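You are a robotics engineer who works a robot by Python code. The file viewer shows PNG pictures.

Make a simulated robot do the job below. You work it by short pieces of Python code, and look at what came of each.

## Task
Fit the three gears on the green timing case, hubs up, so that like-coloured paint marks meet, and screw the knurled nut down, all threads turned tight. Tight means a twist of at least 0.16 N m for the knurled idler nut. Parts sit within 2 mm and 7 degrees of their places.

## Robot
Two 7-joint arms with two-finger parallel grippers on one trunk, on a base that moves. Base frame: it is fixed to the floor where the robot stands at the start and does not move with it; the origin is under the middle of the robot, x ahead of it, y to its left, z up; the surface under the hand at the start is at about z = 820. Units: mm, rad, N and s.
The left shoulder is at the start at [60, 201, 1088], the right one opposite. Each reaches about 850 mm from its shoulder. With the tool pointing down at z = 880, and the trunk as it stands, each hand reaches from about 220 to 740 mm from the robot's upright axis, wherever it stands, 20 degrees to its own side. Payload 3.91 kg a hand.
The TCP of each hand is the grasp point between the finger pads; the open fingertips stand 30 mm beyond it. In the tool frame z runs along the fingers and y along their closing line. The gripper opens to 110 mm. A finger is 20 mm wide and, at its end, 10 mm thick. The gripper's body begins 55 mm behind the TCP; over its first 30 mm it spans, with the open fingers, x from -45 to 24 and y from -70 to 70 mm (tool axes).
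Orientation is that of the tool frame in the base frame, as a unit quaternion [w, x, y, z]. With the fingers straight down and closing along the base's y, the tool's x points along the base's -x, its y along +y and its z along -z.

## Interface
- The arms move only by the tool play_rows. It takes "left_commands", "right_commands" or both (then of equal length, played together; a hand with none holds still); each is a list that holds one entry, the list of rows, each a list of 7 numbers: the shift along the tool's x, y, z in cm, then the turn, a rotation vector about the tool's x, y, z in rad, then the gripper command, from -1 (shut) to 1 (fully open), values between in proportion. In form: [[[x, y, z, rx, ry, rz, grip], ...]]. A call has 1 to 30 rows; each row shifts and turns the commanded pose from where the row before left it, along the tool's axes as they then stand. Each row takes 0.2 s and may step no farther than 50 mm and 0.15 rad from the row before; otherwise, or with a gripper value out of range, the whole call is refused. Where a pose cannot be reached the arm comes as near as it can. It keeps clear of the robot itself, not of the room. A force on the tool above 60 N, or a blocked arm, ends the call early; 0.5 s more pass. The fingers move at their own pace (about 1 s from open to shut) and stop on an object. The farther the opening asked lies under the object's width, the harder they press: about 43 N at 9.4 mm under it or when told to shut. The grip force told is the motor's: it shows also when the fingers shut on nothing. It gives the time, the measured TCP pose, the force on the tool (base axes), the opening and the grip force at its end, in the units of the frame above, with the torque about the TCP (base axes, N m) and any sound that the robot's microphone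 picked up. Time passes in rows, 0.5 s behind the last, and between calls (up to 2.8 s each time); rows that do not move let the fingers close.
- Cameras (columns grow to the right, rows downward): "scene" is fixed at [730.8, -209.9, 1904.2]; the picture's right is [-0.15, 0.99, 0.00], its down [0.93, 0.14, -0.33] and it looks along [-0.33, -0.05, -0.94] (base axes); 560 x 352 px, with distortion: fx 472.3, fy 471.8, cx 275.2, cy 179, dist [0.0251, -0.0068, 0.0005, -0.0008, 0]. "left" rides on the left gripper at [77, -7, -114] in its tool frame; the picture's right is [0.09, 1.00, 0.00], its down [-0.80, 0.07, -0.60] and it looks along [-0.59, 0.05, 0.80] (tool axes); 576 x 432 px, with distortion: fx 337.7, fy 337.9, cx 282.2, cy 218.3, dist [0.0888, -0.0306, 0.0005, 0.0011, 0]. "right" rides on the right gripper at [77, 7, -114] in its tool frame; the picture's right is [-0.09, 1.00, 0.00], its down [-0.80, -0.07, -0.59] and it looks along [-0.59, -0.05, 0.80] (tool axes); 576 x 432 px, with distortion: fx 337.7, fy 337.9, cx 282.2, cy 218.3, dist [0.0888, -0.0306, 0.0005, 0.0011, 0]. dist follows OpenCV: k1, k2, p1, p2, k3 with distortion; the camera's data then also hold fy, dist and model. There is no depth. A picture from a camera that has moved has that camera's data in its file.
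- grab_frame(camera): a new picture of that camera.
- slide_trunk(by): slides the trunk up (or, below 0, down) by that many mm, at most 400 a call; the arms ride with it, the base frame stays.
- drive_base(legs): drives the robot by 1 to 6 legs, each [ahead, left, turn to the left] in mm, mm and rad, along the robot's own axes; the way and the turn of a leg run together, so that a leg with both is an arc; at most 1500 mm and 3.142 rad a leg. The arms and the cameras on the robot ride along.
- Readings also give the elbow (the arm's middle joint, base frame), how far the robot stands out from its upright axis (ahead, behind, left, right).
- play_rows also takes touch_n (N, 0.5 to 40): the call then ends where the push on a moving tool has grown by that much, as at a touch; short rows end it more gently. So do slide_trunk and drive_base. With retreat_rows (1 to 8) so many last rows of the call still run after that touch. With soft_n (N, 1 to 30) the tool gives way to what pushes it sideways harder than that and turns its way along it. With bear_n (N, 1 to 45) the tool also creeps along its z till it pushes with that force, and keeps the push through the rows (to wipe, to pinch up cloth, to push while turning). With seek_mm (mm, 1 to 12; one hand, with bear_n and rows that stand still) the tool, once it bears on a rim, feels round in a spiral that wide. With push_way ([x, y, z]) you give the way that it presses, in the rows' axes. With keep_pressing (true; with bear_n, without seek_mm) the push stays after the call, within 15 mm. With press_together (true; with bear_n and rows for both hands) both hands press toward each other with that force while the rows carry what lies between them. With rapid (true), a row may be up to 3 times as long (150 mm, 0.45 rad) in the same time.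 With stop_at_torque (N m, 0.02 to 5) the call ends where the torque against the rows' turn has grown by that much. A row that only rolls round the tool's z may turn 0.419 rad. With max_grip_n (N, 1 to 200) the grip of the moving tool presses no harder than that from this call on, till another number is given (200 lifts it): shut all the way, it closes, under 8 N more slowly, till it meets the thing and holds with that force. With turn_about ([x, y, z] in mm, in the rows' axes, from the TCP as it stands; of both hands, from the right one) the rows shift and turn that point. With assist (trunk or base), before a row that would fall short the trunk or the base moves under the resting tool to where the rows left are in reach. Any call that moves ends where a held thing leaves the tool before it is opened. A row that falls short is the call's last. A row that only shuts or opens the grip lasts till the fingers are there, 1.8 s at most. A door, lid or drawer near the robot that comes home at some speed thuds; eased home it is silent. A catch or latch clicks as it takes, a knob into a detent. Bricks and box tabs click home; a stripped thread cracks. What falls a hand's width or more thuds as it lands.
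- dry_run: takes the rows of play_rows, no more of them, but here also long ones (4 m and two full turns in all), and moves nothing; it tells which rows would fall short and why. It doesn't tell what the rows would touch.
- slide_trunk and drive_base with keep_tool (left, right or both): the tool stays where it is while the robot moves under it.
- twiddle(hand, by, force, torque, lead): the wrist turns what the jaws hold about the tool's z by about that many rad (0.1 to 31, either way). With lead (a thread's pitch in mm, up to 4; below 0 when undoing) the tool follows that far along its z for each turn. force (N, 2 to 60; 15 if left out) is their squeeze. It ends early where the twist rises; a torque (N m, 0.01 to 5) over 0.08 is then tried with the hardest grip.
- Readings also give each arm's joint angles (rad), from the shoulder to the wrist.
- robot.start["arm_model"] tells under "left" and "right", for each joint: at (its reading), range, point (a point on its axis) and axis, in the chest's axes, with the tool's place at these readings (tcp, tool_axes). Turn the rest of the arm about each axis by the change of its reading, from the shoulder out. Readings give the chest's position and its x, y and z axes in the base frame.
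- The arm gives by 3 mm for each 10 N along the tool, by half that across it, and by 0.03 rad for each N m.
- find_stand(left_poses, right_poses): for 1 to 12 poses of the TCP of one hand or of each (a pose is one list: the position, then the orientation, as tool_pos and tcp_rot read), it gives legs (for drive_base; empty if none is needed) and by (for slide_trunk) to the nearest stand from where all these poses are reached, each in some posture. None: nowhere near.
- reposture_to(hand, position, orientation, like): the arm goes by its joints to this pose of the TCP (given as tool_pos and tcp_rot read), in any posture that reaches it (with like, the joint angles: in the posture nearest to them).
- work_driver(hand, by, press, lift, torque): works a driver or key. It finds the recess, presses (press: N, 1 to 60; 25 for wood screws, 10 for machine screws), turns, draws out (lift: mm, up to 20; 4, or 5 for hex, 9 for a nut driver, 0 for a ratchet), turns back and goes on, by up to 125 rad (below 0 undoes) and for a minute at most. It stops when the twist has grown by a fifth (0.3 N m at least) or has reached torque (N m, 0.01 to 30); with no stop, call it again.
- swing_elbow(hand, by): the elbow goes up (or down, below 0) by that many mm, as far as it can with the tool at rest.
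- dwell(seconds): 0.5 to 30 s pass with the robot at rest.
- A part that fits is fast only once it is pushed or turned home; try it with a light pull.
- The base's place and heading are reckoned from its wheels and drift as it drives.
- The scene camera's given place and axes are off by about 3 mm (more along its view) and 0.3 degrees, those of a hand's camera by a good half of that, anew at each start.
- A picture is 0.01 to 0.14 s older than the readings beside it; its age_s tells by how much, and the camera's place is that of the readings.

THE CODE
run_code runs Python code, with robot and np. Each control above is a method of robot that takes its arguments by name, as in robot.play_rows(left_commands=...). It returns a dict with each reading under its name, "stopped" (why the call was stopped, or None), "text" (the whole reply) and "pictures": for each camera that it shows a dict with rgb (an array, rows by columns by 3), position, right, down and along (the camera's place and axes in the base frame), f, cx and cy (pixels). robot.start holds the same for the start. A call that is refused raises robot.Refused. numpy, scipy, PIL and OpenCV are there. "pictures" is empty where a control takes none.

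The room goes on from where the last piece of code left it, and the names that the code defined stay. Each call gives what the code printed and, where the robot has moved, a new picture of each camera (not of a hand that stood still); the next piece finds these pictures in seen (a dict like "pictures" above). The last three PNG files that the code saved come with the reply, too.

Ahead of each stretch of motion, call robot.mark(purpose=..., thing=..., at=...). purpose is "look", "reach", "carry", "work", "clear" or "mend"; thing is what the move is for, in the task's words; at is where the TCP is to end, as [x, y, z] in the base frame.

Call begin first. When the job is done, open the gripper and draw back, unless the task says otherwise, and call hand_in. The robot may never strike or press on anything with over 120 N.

Request:
begin()

```text
The code runs in /workdir/runs/start0.
clock: 0.0
left_tool_pos: [376.1, -5.4, 1144.2]
left_tcp_rot: [-0.001, 0.0, 1.0, 0.0]
left_ft_force: [0.4, 0.4, -0.3]
left_moment: [-0.01, -0.01, 0.01]
left_finger_gap: 110.2
left_finger_force: 0.0
left_joint angles: [-0.73, 0.431, 0.0, 1.574, -0.264, 1.382, 0.812]
left_elbow: [166.1, 217.5, 1408.1]
right_tool_pos: [318.1, -313.8, 1092.1]
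right_tcp_rot: [-0.001, 0.0, 1.0, 0.0]
right_ft_force: [0.2, 0.4, 0.0]
right_moment: [-0.02, 0.02, 0.02]
right_finger_gap: 110.2
right_finger_force: 0.2
right_joint angles: [-0.271, -0.117, -0.361, 2.009, -0.414, 1.237, 0.049]
right_elbow: [21.5, -324.9, 1401.6]
trunk travel left (down, up): [-532.0, 58.0]
robot x, y, heading: [-0.5, -1.2, 0.003]
stands out: [430.0, 287.0, 298.0, 392.0]
chest position: [0.7, -1.4, 1087.5]
chest axes: [[1.0, 0.0, -0.0011], [0.0, 1.0, 0.0007], [0.0011, -0.0007, 1.0]]
at 0 s; pictures: scene, right, left
```

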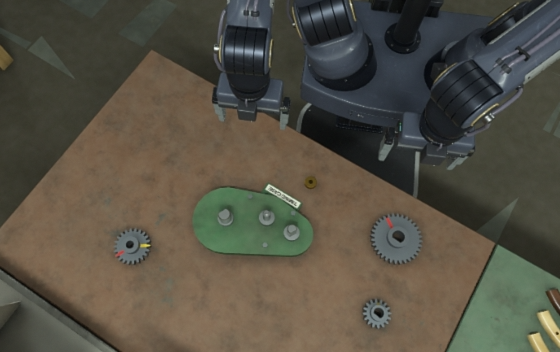

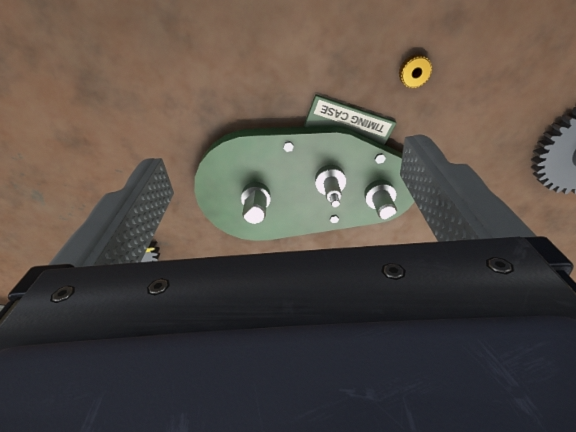

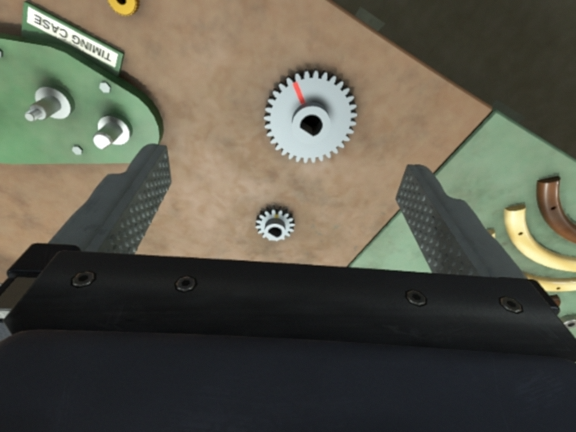

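```python
import cv2, os
from PIL import Image
print(robot.start.keys())
P=robot.start['pictures']
for k,v in P.items():
    print(k,{a:(b if a!='rgb' else b.shape) for a,b in v.items()})
print(robot.start['arm_model'])
def crop(pic,x0,y0,x1,y1,s,name):
    im=pic['rgb'] if isinstance(pic,dict) else pic
    c=np.ascontiguousarray(im[y0:y1,x0:x1])
    c=cv2.resize(c,None,fx=s,fy=s,interpolation=cv2.INTER_CUBIC)
    Image.fromarray(c).save(name); return c
crop(P['scene'],100,160,440,340,4,'a.png')
crop(P['right'],180,30,460,260,4,'b.png')
crop(P['left'],230,55,380,255,6,'c.png')
print(os.getcwd())
```

```text
dict_keys(['stopped', 'text', 'clock', 'left_tool_pos', 'left_tcp_rot', 'left_ft_force', 'left_moment', 'left_finger_gap', 'left_finger_force', 'left_joint angles', 'left_elbow', 'right_tool_pos', 'right_tcp_rot', 'right_ft_force', 'right_moment', 'right_finger_gap', 'right_finger_force', 'right_joint angles', 'right_elbow', 'trunk travel left (down, up)', 'robot x, y, heading', 'stands out', 'chest position', 'chest axes', 'pictures', 'arm_model'])
scene {'position': array([ 730.8, -209.9, 1904.2]), 'right': array([-0.1454,  0.9894,  0.    ]), 'down': array([ 0.9331,  0.1371, -0.3325]), 'along': array([-0.329 , -0.0483, -0.9431]), 'f': 472.3, 'cx': 275.2, 'cy': 179.0, 'fy': 471.8, 'dist': array([ 0.0251, -0.0068,  0.0005, -0.0008,  0.    ]), 'model': 'radial', 'age_s': 0.087, 'rgb': (352, 560, 3)}
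right {'position': array([ 240. , -306.1, 1204.8]), 'right': array([0.0882, 0.9961, 0.0021]), 'down': array([ 0.801 , -0.0722,  0.5942]), 'along': array([ 0.5921, -0.0507, -0.8043]), 'f': 337.7, 'cx': 282.2, 'cy': 218.3, 'fy': 337.9, 'dist': array([ 0.0888, -0.0306,  0.0005,  0.0011,  0.    ]), 'model': 'radial', 'age_s': 0.084, 'rgb': (432, 576, 3)}
left {'position': array([ 301.2,  -12.1, 1258.8]), 'right': array([-8.770e-02,  9.961e-01, -6.000e-04]), 'down': array([0.8011, 0.0709, 0.5945]), 'along': array([ 0.5922,  0.0517, -0.8041]), 'f': 337.7, 'cx': 282.2, 'cy': 218.3, 'fy': 337.9, 'dist': array([ 0.0888, -0.0306,  0.0005,  0.0011,  0.    ]), 'model': 'radial', 'age_s': 0.105, 'rgb': (432, 576, 3)}
{'left': {'at': [-0.73025, 0.43075, -0.00017, 1.57376, -0.26302, 1.3823, 0.8114], 'range': [[-2.25147, 2.25147], [-1.46608, 2.05949], [-2.56563, 2.56563], [0.03491, 2.6529], [-2.86234, 2.86234], [-2.00713, 2.00713], [-3.00197, 3.00197]], 'point': [[58.9, 146.9, -151.0], [58.8, 202.2, 0.1], [90.2, 207.3, 96.4], [163.5, 219.3, 321.0], [231.1, 148.2, 302.5], [374.6, -3.0, 263.0], [374.7, -3.1, 193.0]], 'axis': [[-0.0011, 0.3436, 0.9391], [0.6673, 0.6997, -0.2552], [-0.31, -0.0507, -0.9494], [0.6672, 0.6998, -0.2552], [-0.6765, 0.7126, 0.1859], [0.7253, 0.6884, 0.0003], [-0.0013, 0.0009, 1.0]], 'slides': [False, False, False, False, False, False, False], 'tcp': [374.9, -3.2, 58.0], 'tool_axes': [[-1.0, 0.0001, -0.0013], [0.0001, 1.0, -0.0009], [0.0013, -0.0009, -1.0]]}, 'right': {'at': [-0.27088, -0.11729, -0.36041, 2.00905, -0.41364, 1.23831, 0.048], 'range': [[-2.25147, 2.25147], [-1.46608, 2.05949], [-2.56563, 2.56563], [0.03491, 2.6529], [-2.86234, 2.86234], [-2.00713, 2.00713], [-3.00197, 3.00197]], 'point': [[58.9, -145.5, -150.8], [58.8, -200.6, 0.4], [47.2, -238.1, 94.0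], [20.3, -325.4, 312.2], [114.6, -320.9, 279.7], [315.0, -311.4, 210.6], [315.0, -311.4, 140.6]], 'axis': [[0.0011, 0.3422, -0.9396], [-0.2679, 0.9054, 0.3294], [-0.1138, -0.3693, 0.9223], [0.0867, 0.9211, 0.3795], [0.9445, 0.0452, -0.3255], [-0.048, 0.9988, -0.0007], [0.001, -0.0006, -1.0]], 'slides': [False, False, False, False, False, False, False], 'tcp': [315.2, -311.5, 5.6], 'tool_axes': [[-1.0, 0.0, -0.001], [0.0, 1.0, -0.0006], [0.001, -0.0006, -1.0]]}}
/workdir/runs/start0
at 0 s; pictures: a.png, b.png, c.png
```

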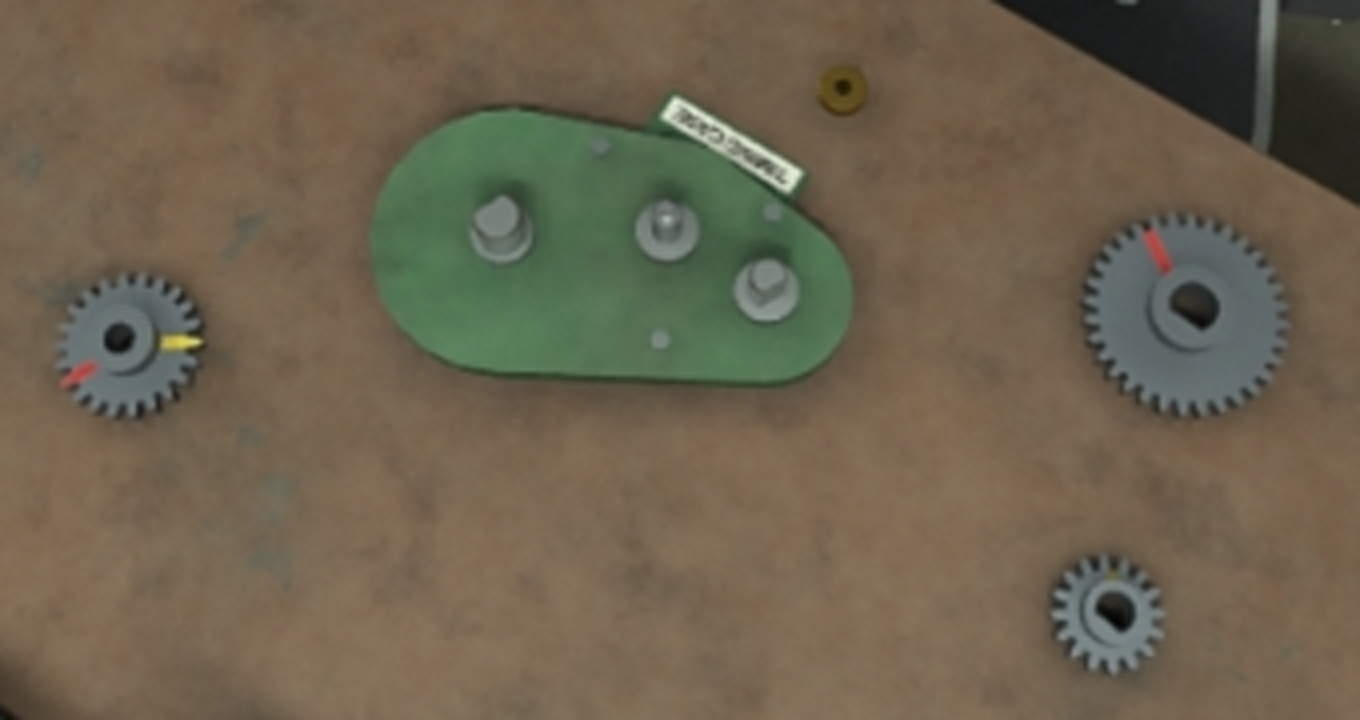

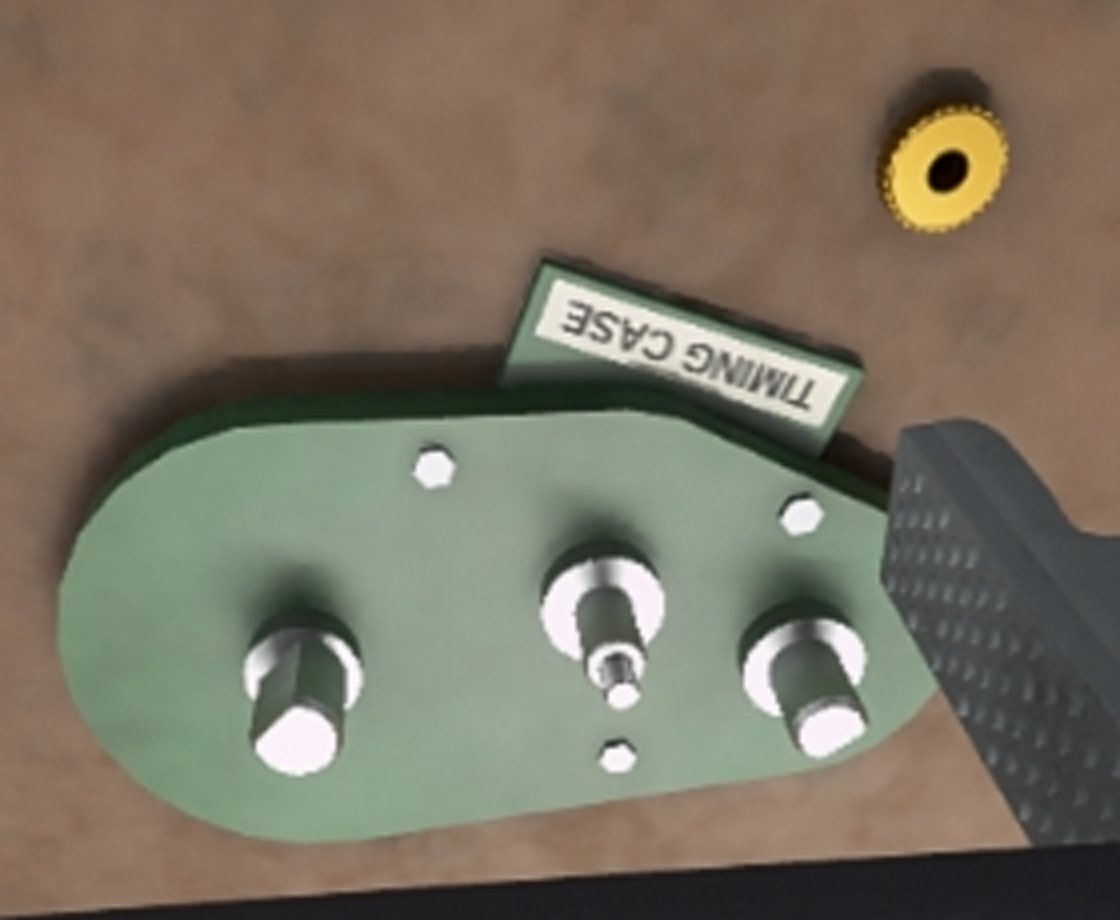

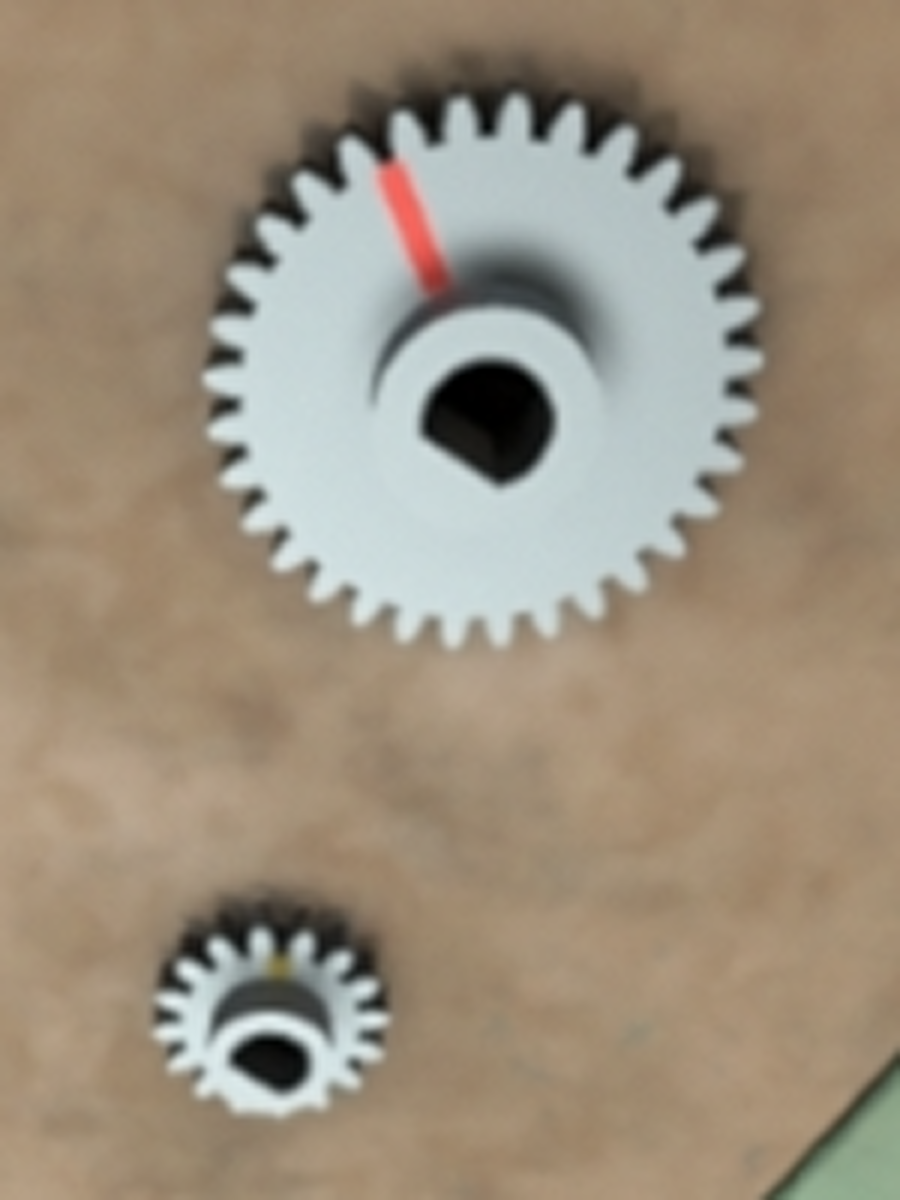

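```python
from scipy.spatial.transform import Rotation as Rot
from scipy.optimize import least_squares
np.set_printoptions(precision=3,suppress=True,linewidth=160)
def avg(cam,n=8):
    ims=[];pic=None
    for i in range(n):
        r=robot.grab_frame(camera=cam); pic=r['pictures'][cam]; ims.append(pic['rgb'].astype(np.float32))
    p=dict(pic); p['rgbf']=np.mean(ims,0); p['rgb']=np.clip(p['rgbf']+.5,0,255).astype(np.uint8); p['reading']={k:v for k,v in r.items() if k!='pictures'}
    return p
def KM(p): return np.array([[p['f'],0,p['cx']],[0,p['fy'],p['cy']],[0,0,1.]])
def RM(p):
    R=np.array([p['right'],p['down'],p['along']],float)
    U,S,Vt=np.linalg.svd(R); return U@Vt
def ray(p,uv):
    uv=np.array(uv,float).reshape(-1,1,2)
    n=cv2.undistortPointsIter(uv,KM(p),np.array(p['dist']),None,None,(3,50,1e-10)).reshape(-1,2)
    d=np.c_[n,np.ones(len(n))]@RM(p)
    return d/np.linalg.norm(d,axis=1)[:,None]
def onz(p,uv,z):
    d=ray(p,uv); o=np.array(p['position']); t=(z-o[2])/d[:,2]
    r=o+d*t[:,None]
    return r[0] if np.ndim(uv)==1 else r
def proj(p,X):
    X=np.array(X,float); sh=X.shape
    c=(X.reshape(-1,3)-p['position'])@RM(p).T
    x=c[:,0]/c[:,2]; y=c[:,1]/c[:,2]; r2=x*x+y*y
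    k1,k2,p1,p2,k3=p['dist']; f=1+k1*r2+k2*r2*r2+k3*r2**3
    xd=x*f+2*p1*x*y+p2*(r2+2*x*x); yd=y*f+p1*(r2+2*y*y)+2*p2*x*y
    return np.stack([p['f']*xd+p['cx'],p['fy']*yd+p['cy']],-1).reshape(sh[:-1]+(2,))
def tri(obs):
    A=np.zeros((3,3));b=np.zeros(3)
    for p,uv in obs:
        d=ray(p,uv)[0];M=np.eye(3)-np.outer(d,d);A+=M;b+=M@p['position']
    X=np.linalg.solve(A,b)
    return X,[proj(p,X)-np.array(uv) for p,uv in obs]
def ortho(p,c,z,half,s,name=None,grid=10):
    # picture: right=+y, down=+x
    n=int(2*half*s); a=(np.arange(n)+.5)/s-half
    Y,X=np.meshgrid(c[1]+a,c[0]+a)
    uv=proj(p,np.stack([X,Y,np.full_like(X,z)],-1)).astype(np.float32)
    im=cv2.remap(p.get('rgbf',p['rgb'].astype(np.float32)),uv[...,0],uv[...,1],cv2.INTER_CUBIC)
    im=np.clip(im,0,255).astype(np.uint8)
    if grid:
        for g in np.arange(np.ceil((c[1]-half)/grid)*grid,c[1]+half,grid):
            u=int((g-c[1]+half)*s); cv2.line(im,(u,0),(u,8),(255,255,0),1); cv2.putText(im,'%d'%g,(u-12,20),0,.35,(255,255,0),1)
        for g in np.arange(np.ceil((c[0]-half)/grid)*grid,c[0]+half,grid):
            u=int((g-c[0]+half)*s); cv2.line(im,(0,u),(8,u),(255,255,0),1); cv2.putText(im,'%d'%g,(10,u+4),0,.35,(255,255,0),1)
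    if name: Image.fromarray(im).save(name)
    return im
S0=avg('scene',12);R0=avg('right',12);L0=avg('left',12)
print(S0['reading']['text'])
print(R0['position'],R0['right'],R0['along'],L0['position'])
crop(S0,200,165,330,260,10,'a.png')
crop(R0,225,130,410,240,7,'b.png')
crop(L0,0,0,170,170,7,'c.png')
```

```text
taken
[ 240.  -306.1 1204.8] [0.088 0.996 0.002] [ 0.592 -0.051 -0.804] [ 301.2  -12.1 1258.8]
at 0 s; pictures: a.png, b.png, c.png
```

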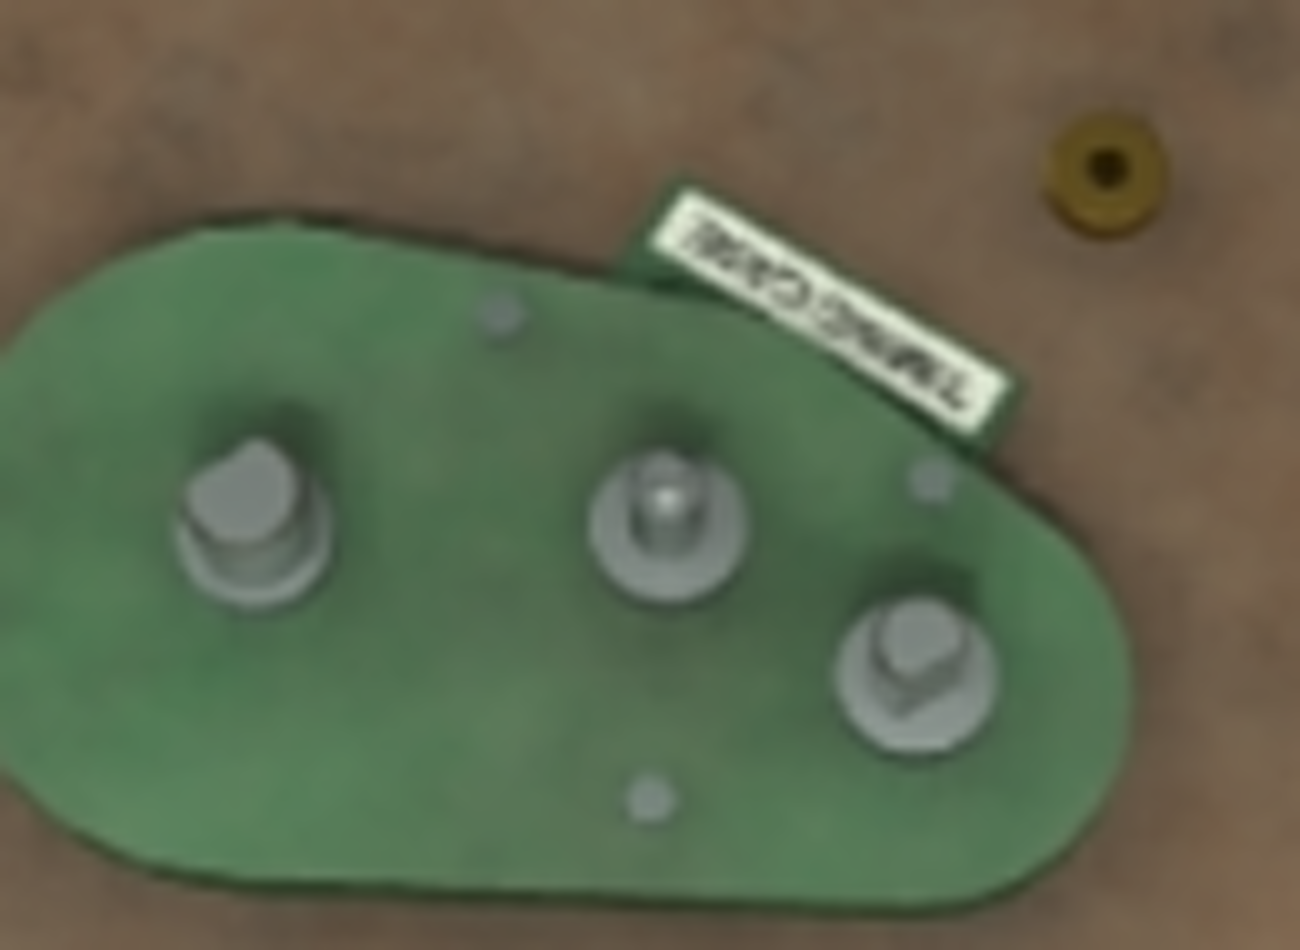

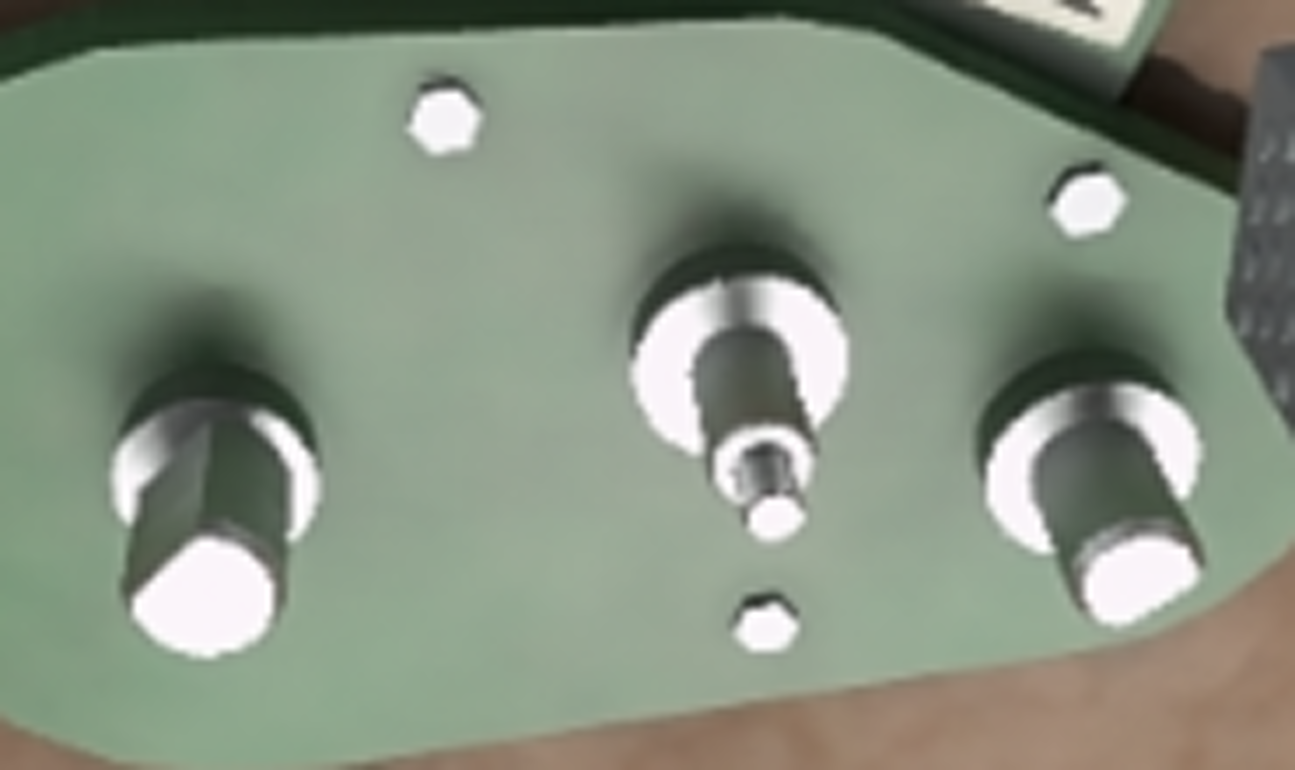

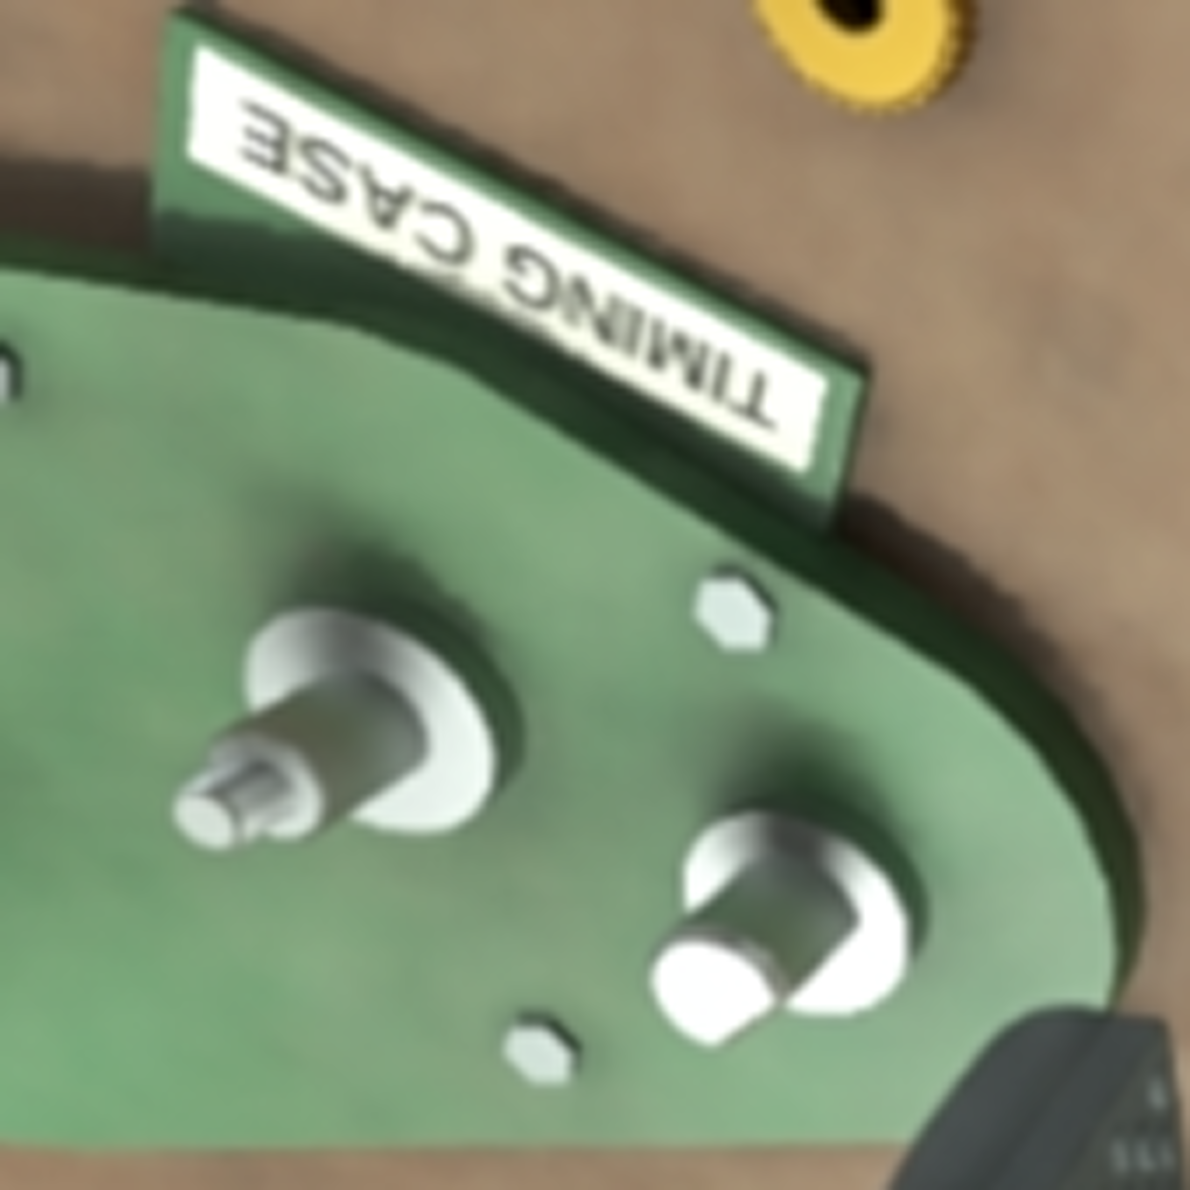

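```python
def U(x,y,x0,y0,s): return ((x+.5)/s-.5+x0,(y+.5)/s-.5+y0)
s=lambda x,y:(S0,U(x,y,200,165,10)); r=lambda x,y:(R0,U(x,y,225,130,7)); l=lambda x,y:(L0,U(x,y,0,0,7))
r2=lambda x,y:(R0,U(x,y,180,30,4)); s2=lambda x,y:(S0,U(x,y,100,160,4)); l2=lambda x,y:(L0,U(x,y,230,55,6))
pts={'b1':[s(502,312),r(445,120)],'b2':[s(932,480),r(1088,204),l(733,612)],'b3':[s(651,797),r(766,627),l(539,1054)],
'idtop':[s(665,470),r(774,517),l(204,817)],'idcol':[s(668,525),r(740,367),l(370,719)],'idsh':[r(762,466),l(264,788)],
'crtop':[s(920,638),r(1141,581),l(715,992)],'crcol':[s(917,673),r(1093,470),l(797,913)],
'camtop':[s(241,488),r(203,595)],'camcol':[s(254,527),r(215,482)],
'nut':[s(1107,167),r2(947,171)],'lab1':[s(690,190),r2(556,279),l(198,45)],'lab2':[s(1007,384),r2(845,378),l(828,381)],
'big':[s2(1194,305),l2(488,422)],'small':[s2(1115,609),l2(270,1064)]}
for k,o in pts.items():
    X,e=tri(o); print(k,X,np.round(e,1).tolist(), tri(o[1:])[0] if len(o)==3 else '')
print(onz(S0,s2(119,338)[1],850))
```

```text
b1 [ 408.527 -315.663  836.475] [[1.0, 0.1], [-2.0, 0.4]] 
b2 [ 435.101 -209.261  839.819] [[1.2, -0.1], [-2.5, 2.6], [0.0, -2.1]] [ 433.95  -207.58   842.053]
b3 [ 519.324 -262.488  840.432] [[1.2, 0.2], [-1.9, 2.2], [-0.1, -2.2]] [ 518.598 -260.693  841.646]
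idtop [ 456.79  -268.163  893.903] [[1.1, 0.1], [-2.4, 2.4], [0.2, -2.2]] [ 455.667 -266.3    895.728]
idcol [ 456.867 -268.304  847.263] [[1.1, -0.0], [-2.3, 2.4], [0.4, -2.0]] [ 455.46  -266.37   849.767]
idsh [ 456.272 -266.351  880.431] [[-0.5, 2.6], [0.7, -2.6]] 
crtop [ 483.328 -206.442  882.354] [[1.5, 0.0], [-2.7, 2.4], [-0.2, -2.1]] [ 482.127 -204.463  884.153]
crcol [ 483.282 -206.282  848.461] [[1.3, 0.0], [-2.4, 2.3], [-0.1, -2.0]] [ 482.033 -204.472  850.464]
camtop [ 471.137 -362.401  879.537] [[1.1, 0.2], [-2.0, 0.3]] 
camcol [ 471.023 -362.749  844.712] [[1.1, 0.2], [-2.1, 0.3]] 
nut [ 345.719 -177.454  824.213] [[1.3, -0.5], [-3.4, 1.7]] 
lab1 [ 365.797 -277.911  819.748] [[0.8, -0.1], [-2.2, 2.9], [0.4, -2.3]] [ 364.825 -276.228  822.624]
lab2 [ 402.82  -194.977  818.687] [[1.0, -0.2], [-2.6, 2.8], [0.1, -2.2]] [ 401.712 -193.524  821.186]
big [456.825  35.29  844.817] [[1.1, 0.3], [-1.8, -0.6]] 
small [630.555   2.357 847.659] [[1.2, 0.4], [-1.5, -0.5]] 
[ 564.541 -565.789  850.   ]
at 0 s; pictures: none, as the robot has not moved
```

```python
a=np.hstack([ortho(L0,(457,35),828,70,5),ortho(L0,(457,35),846,35,10)]);Image.fromarray(a).save('a.png')
a=np.hstack([ortho(L0,(630,2),828,40,6),ortho(L0,(630,2),846,40,6),ortho(S0,(630,2),828,40,6)]);
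b=np.hstack([ortho(S0,(564,-566),828,60,4),ortho(R0,(471,-362),880,20,12),ortho(R0,(483,-206),880,20,12)]);Image.fromarray(np.vstack([a,b])).save('b.png')
import inspect
print([m for m in dir(robot) if not m.startswith('_')])
print(L0['reading'])
```

```text
['Refused', 'start']
{'stopped': None, 'text': 'taken', 'taken': ''}
at 0 s; pictures: a.png, b.png
```

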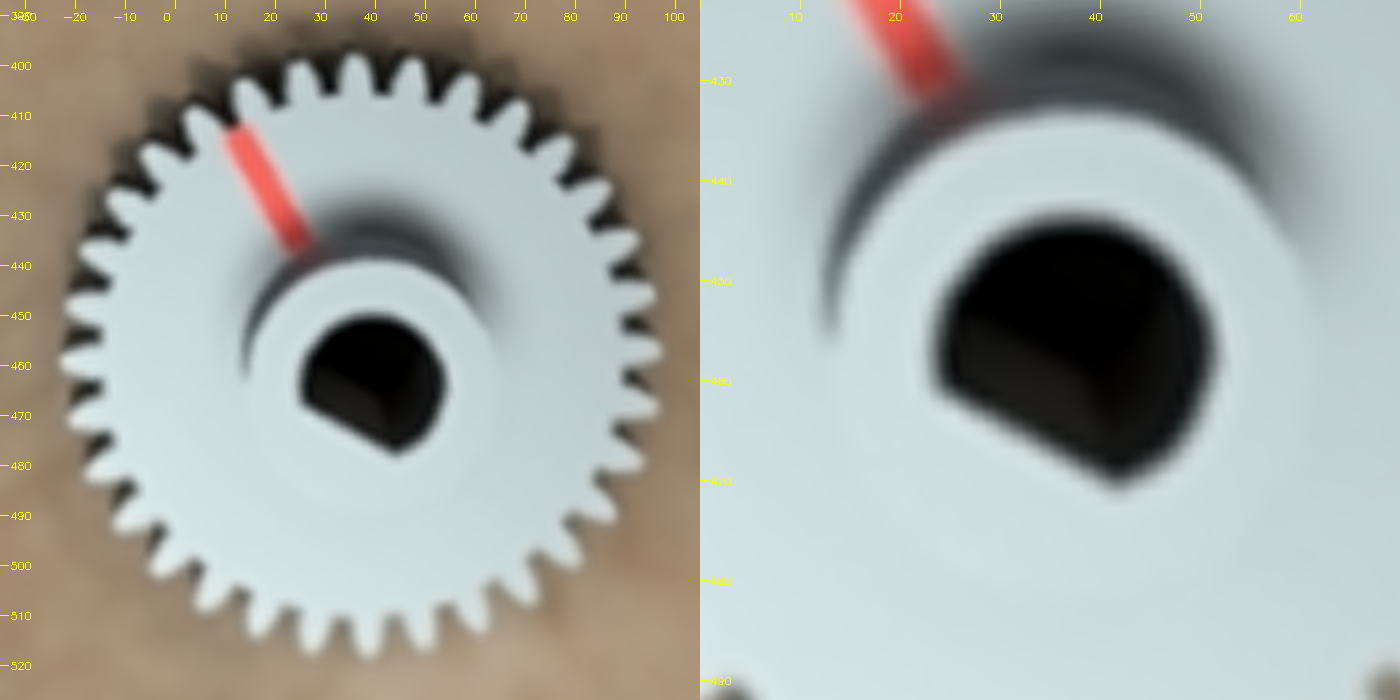

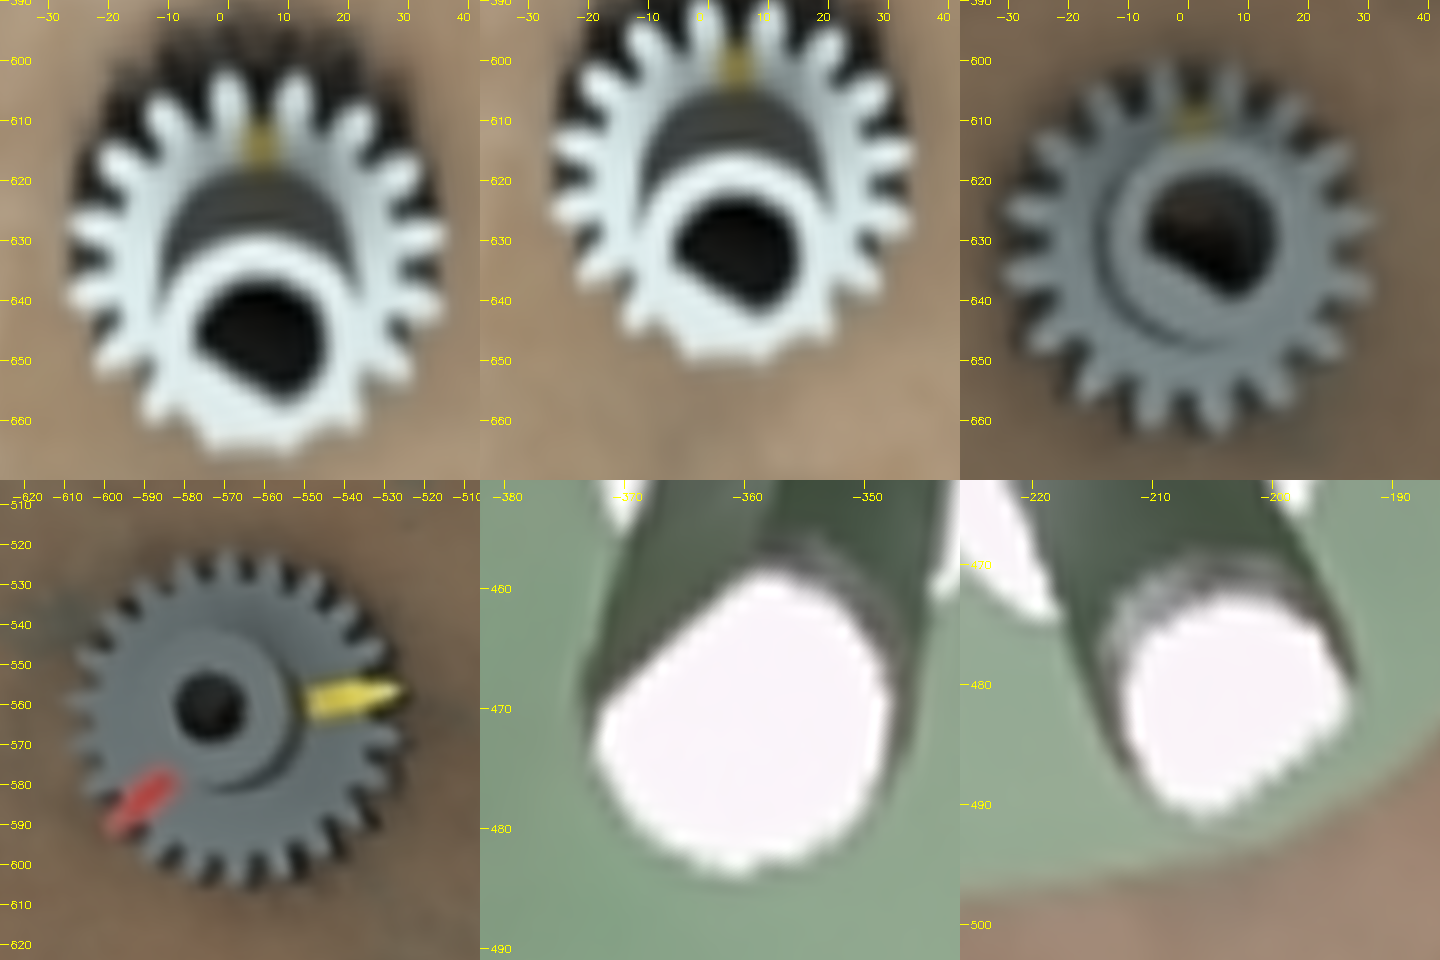

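```python
ST=dict(robot.start)
def q2R(q): return Rot.from_quat([q[1],q[2],q[3],q[0]]).as_matrix()
RD=np.diag([-1.,1,-1])
def Ry(psi): return Rot.from_euler('z',psi,degrees=True).as_matrix()@RD
def pose(h,st=None):
    st=st or ST; return np.array(st[h+'_tool_pos'],float),q2R(st[h+'_tcp_rot'])
def yaw(R): return np.degrees(np.arctan2(-R[1,0],-R[0,0]))
def G(mm): return float(np.clip(mm/55-1,-1,1))
GR={'left':1.,'right':1.}
def rows_from(p,R,seq):
    rows=[]
    for (p1,R1,g) in seq:
        d=R.T@(np.array(p1)-p)/10; w=Rot.from_matrix(R.T@R1).as_rotvec()
        rows.append([*map(float,d),*map(float,w),float(g)]); p,R=np.array(p1),R1
    return rows
def path(h,ctrl,psi,g=None,n=None,step=38,rstep=.13,start=None,rspan=(0,1),gspan=(0,.8)):
    # bezier through control points, eased; psi: absolute yaw (deg, unwrapped near the present one)
    p,R=start or pose(h); C=np.array([p]+[np.array(c,float) for c in ctrl]); g0=GR[h]; g=g0 if g is None else g
    t=np.linspace(0,1,400); B=np.repeat(C[None],400,0)
    while B.shape[1]>1: B=B[:,:-1]*(1-t)[:,None,None]+B[:,1:]*t[:,None,None]
    B=B[:,0]; L=np.r_[0,np.cumsum(np.linalg.norm(np.diff(B,axis=0),axis=1))]
    R1=Ry(psi) if np.ndim(psi)==0 else psi
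    w=Rot.from_matrix(R.T@R1).as_rotvec()
    if n is None: n=int(max(3,np.ceil(1.5*L[-1]/step),np.ceil(1.5*np.linalg.norm(w)/rstep/(rspan[1]-rspan[0]))))
    seq=[]
    for i in range(1,n+1):
        u=i/n; e=u*u*(3-2*u); pp=np.array([np.interp(e*L[-1],L,B[:,k]) for k in range(3)])
        er=np.clip((e-rspan[0])/(rspan[1]-rspan[0]),0,1); eg=np.clip((u-gspan[0])/(gspan[1]-gspan[0]),0,1)
        seq.append((pp,R@Rot.from_rotvec(w*er).as_matrix(),g0+(g-g0)*eg))
    return rows_from(p,R,seq)
LOG=[]
def upd(r,hs=('left','right')):
    global ST
    ST.update({k:v for k,v in r.items() if k!='pictures'}); LOG.append({k:v for k,v in r.items() if k!='pictures'})
    known=set(robot.start.keys())
    print('t',r.get('clock'),'stopped:',r['stopped'],{k:v for k,v in r.items() if k not in known})
    for h in hs:
        p,R=pose(h); print(' ',h,p,'yaw %.2f'%yaw(R),'z',R[:,2],'F',ST[h+'_ft_force'],'M',ST[h+'_moment'],'gap',ST[h+'_finger_gap'],ST[h+'_finger_force'],'q',ST[h+'_joint angles'])
    return r
def play(left=None,right=None,**kw):
    a={}
    if left is not None: a['left_commands']=[left]
    if right is not None: a['right_commands']=[right]
    r=robot.play_rows(**a,**kw)
    if left is not None: GR['left']=left[-1][6]
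    if right is not None: GR['right']=right[-1][6]
    return upd(r,[h for h,x in (('left',left),('right',right)) if x is not None])
rowsL=path('left',[(600,3,1050),(631,4,925)],-30,G(60))
print(len(rowsL)); print(robot.dry_run(left_commands=[rowsL])['text'])
p,R=pose('left')
print(robot.dry_run(left_commands=[rows_from(p,R,[((631,4,925),Ry(-30),0),((631,4,860),Ry(-30),0),((600,-40,960),Ry(0),0),((483,-206,950),Ry(39),0),((483,-206,890),Ry(39),0)])])['text'])
p,R=pose('right')
print(robot.dry_run(right_commands=[rows_from(p,R,[((564,-566,930),Ry(-10),0),((564,-566,860),Ry(-10),0),((457,-268,960),Ry(-42),0),((346,-177,850),Ry(0),0)])])['text'])
```

```text
14
every row is in reach
every row is in reach
every row is in reach
at 0 s; pictures: scene
```

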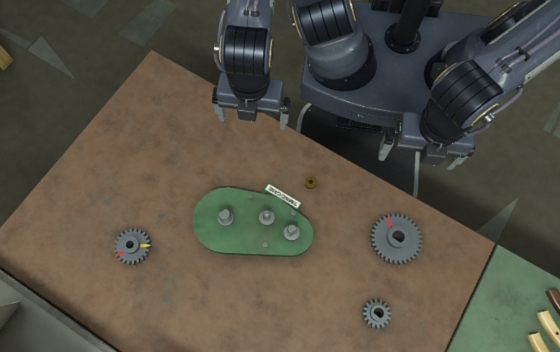

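```python
L0['tool']=pose('left'); R0['tool']=pose('right'); L0['st']=dict(ST); R0['st']=dict(ST)
def look(h,n=8):
    p=avg(h,n)
    if h!='scene':
        p['tool']=pose(h); p['st']=dict(ST)
        t,R=p['tool']; print('cam in tool',R.T@(p['position']-t),R.T@p['along'])
    return p
robot.mark(purpose='reach',thing='small gear',at=[631,4,862])
r=play(left=rowsL); print(r['text'])
L1=look('left')
a=np.hstack([ortho(L1,(631,4),828,40,9),ortho(L1,(631,4),846,40,9)]);Image.fromarray(a).save('a.png')
```

```text
t 4.0 stopped: None {"left joints allow a turn about the tool's z of": [3.142, -3.316]}
  left [630.6   4.8 926.8] yaw -30.02 z [ 0.001  0.004 -1.   ] F [-0.1, 0.2, 0.0] M [0.02, -0.01, -0.02] gap 60.8 0.0 q [-0.33, 1.248, 0.026, 0.759, -0.374, 1.276, -0.049]
clock: 4.0
left_tool_pos: [630.6, 4.8, 926.8]
left_tcp_rot: [0.0, 0.259, 0.966, 0.002]
left_ft_force: [-0.1, 0.2, 0.0]
left_moment: [0.02, -0.01, -0.02]
left_finger_gap: 60.8
left_finger_force: 0.0
left_joint angles: [-0.33, 1.248, 0.026, 0.759, -0.374, 1.276, -0.049]
left_elbow: [364.7, 142.6, 1224.5]
right_tool_pos: [318.1, -313.9, 1092.3]
right_tcp_rot: [-0.001, 0.0, 1.0, 0.001]
right_ft_force: [0.2, -0.5, 0.7]
right_moment: [-0.01, 0.0, 0.01]
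right_finger_gap: 110.2
right_finger_force: 0.0
right_joint angles: [-0.271, -0.12, -0.36, 2.011, -0.414, 1.241, 0.049]
right_elbow: [21.1, -328.5, 1399.8]
left joints allow a turn about the tool's z of: [3.142, -3.316]
trunk travel left (down, up): [-532.0, 58.0]
robot x, y, heading: [-0.5, -1.2, 0.003]
stands out: [681.0, 287.0, 290.0, 392.0]
chest position: [2.7, -0.8, 1087.4]
chest axes: [[1.0, 0.0, -0.0019], [0.0, 1.0, 0.0008], [0.0019, -0.0008, 1.0]]
cam in tool [  74.866   -6.71  -114.749] [-0.591  0.051  0.805]
at 4 s; pictures: scene, left, a.png
```

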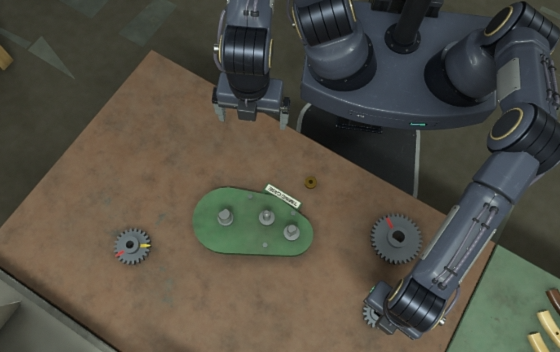

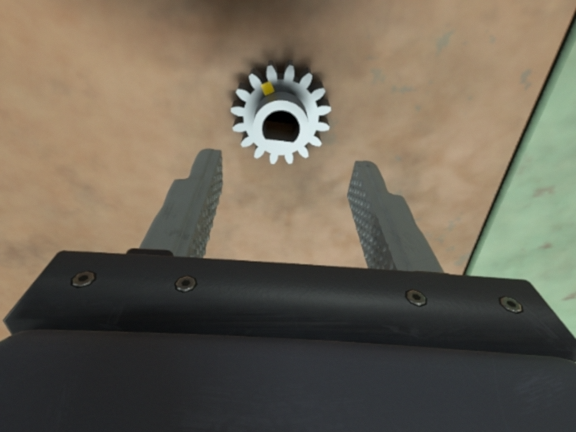

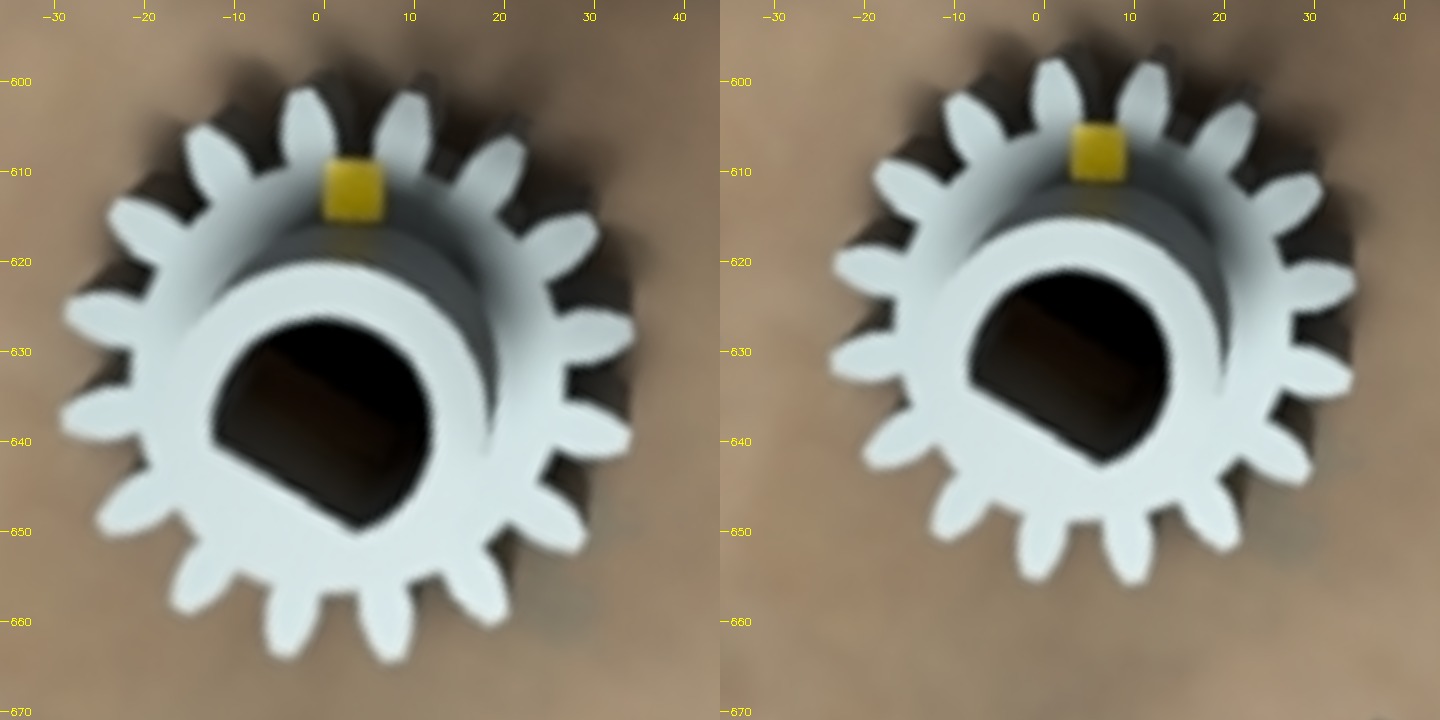

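```python
def cr(p,x0,y0,w,h,s):
    im=np.ascontiguousarray(p['rgb'][y0:y0+h,x0:x0+w]); c=cv2.resize(im,None,fx=s,fy=s,interpolation=cv2.INTER_CUBIC)
    for g in range((x0//10+1)*10,x0+w,10):
        u=int((g-x0+.5)*s); cv2.line(c,(u,0),(u,8),(255,255,0),1); cv2.putText(c,str(g),(u-12,20),0,.35,(255,255,0),1)
    for g in range((y0//10+1)*10,y0+h,10):
        u=int((g-y0+.5)*s); cv2.line(c,(0,u),(8,u),(255,255,0),1); cv2.putText(c,str(g),(10,u+4),0,.35,(255,255,0),1)
    return c
def tips(p,gap,nom):
    t,R=p['tool']; out=[]
    for sg in (-1,1):
        X=np.array([[x,sg*(gap/2+y),30] for x,y in ((0,0),(10,0),(-10,0),(5,0),(-5,0))])@R.T+t
        uv=proj(p,X); q=dict(p); q['position']=t+R@np.array(nom); uv2=proj(q,X)
        x0,y0=int(uv[0,0]-22),int(uv[0,1]-22); c=cr(p,x0,y0,45,45,10)
        for a in uv: cv2.circle(c,(int((a[0]-x0+.5)*10),int((a[1]-y0+.5)*10)),3,(255,0,0),-1)
        for a in uv2: cv2.circle(c,(int((a[0]-x0+.5)*10),int((a[1]-y0+.5)*10)),3,(0,255,0),-1)
        out.append(c)
    return np.vstack(out)
Image.fromarray(np.hstack([tips(L0,110.2,(77,-7,-114)),tips(L1,60.8,(77,-7,-114)),tips(R0,110.2,(77,7,-114))])).save('a.png')
```

```text
at 4 s; pictures: a.png
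```

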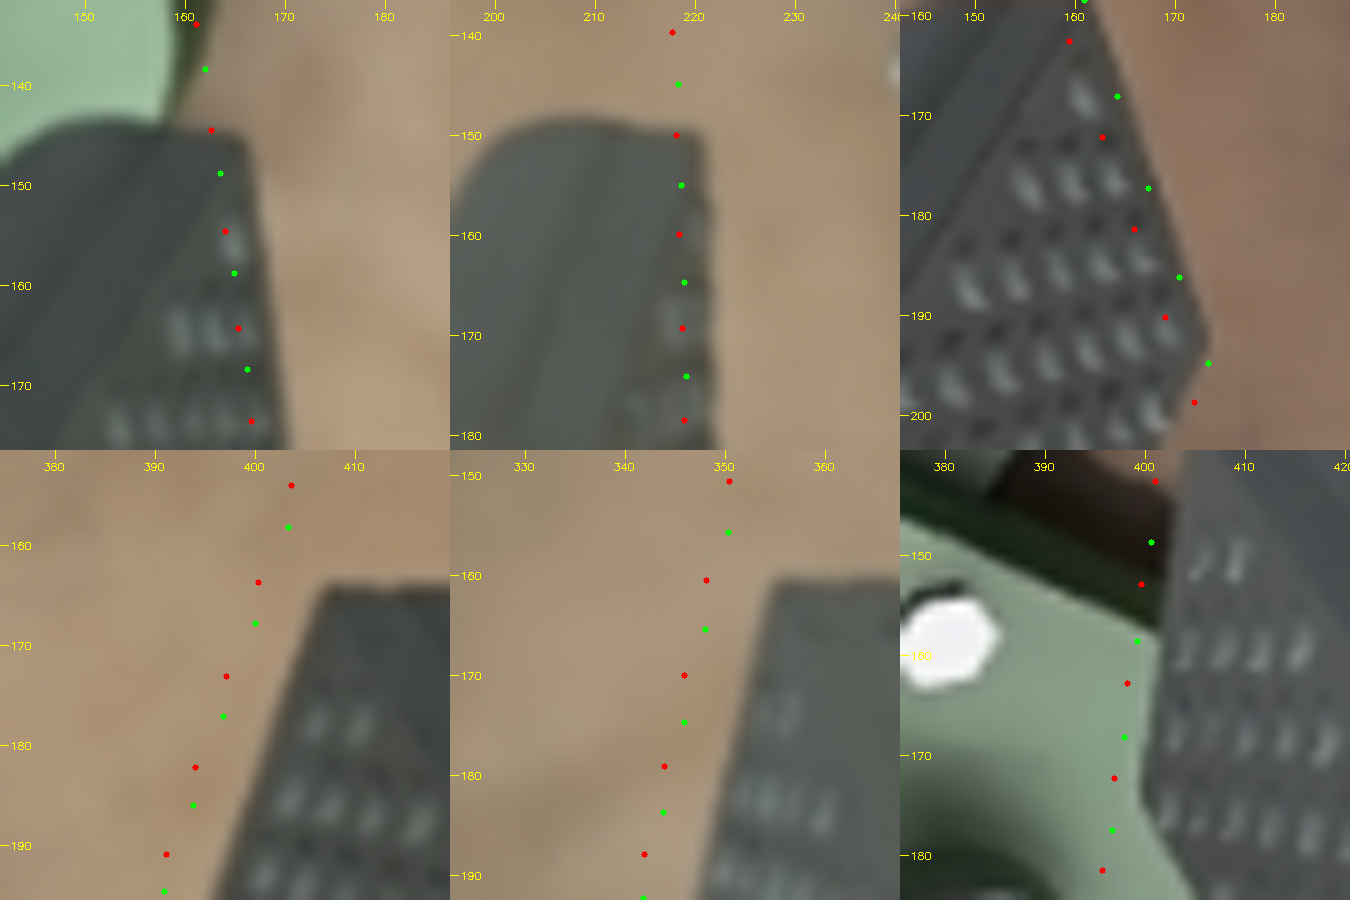

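```python
a=np.vstack([np.hstack([cr(L0,130,135,60,70,7),cr(L1,180,140,60,70,7),cr(R0,130,148,60,70,7)]),np.hstack([cr(L0,380,155,60,70,7),cr(L1,335,150,60,70,7),cr(R0,385,128,60,70,7)])])
Image.fromarray(a).save('a.png')
crop(L1,120,130,460,280,4,'b.png');
```

```text
at 4 s; pictures: a.png, b.png
```

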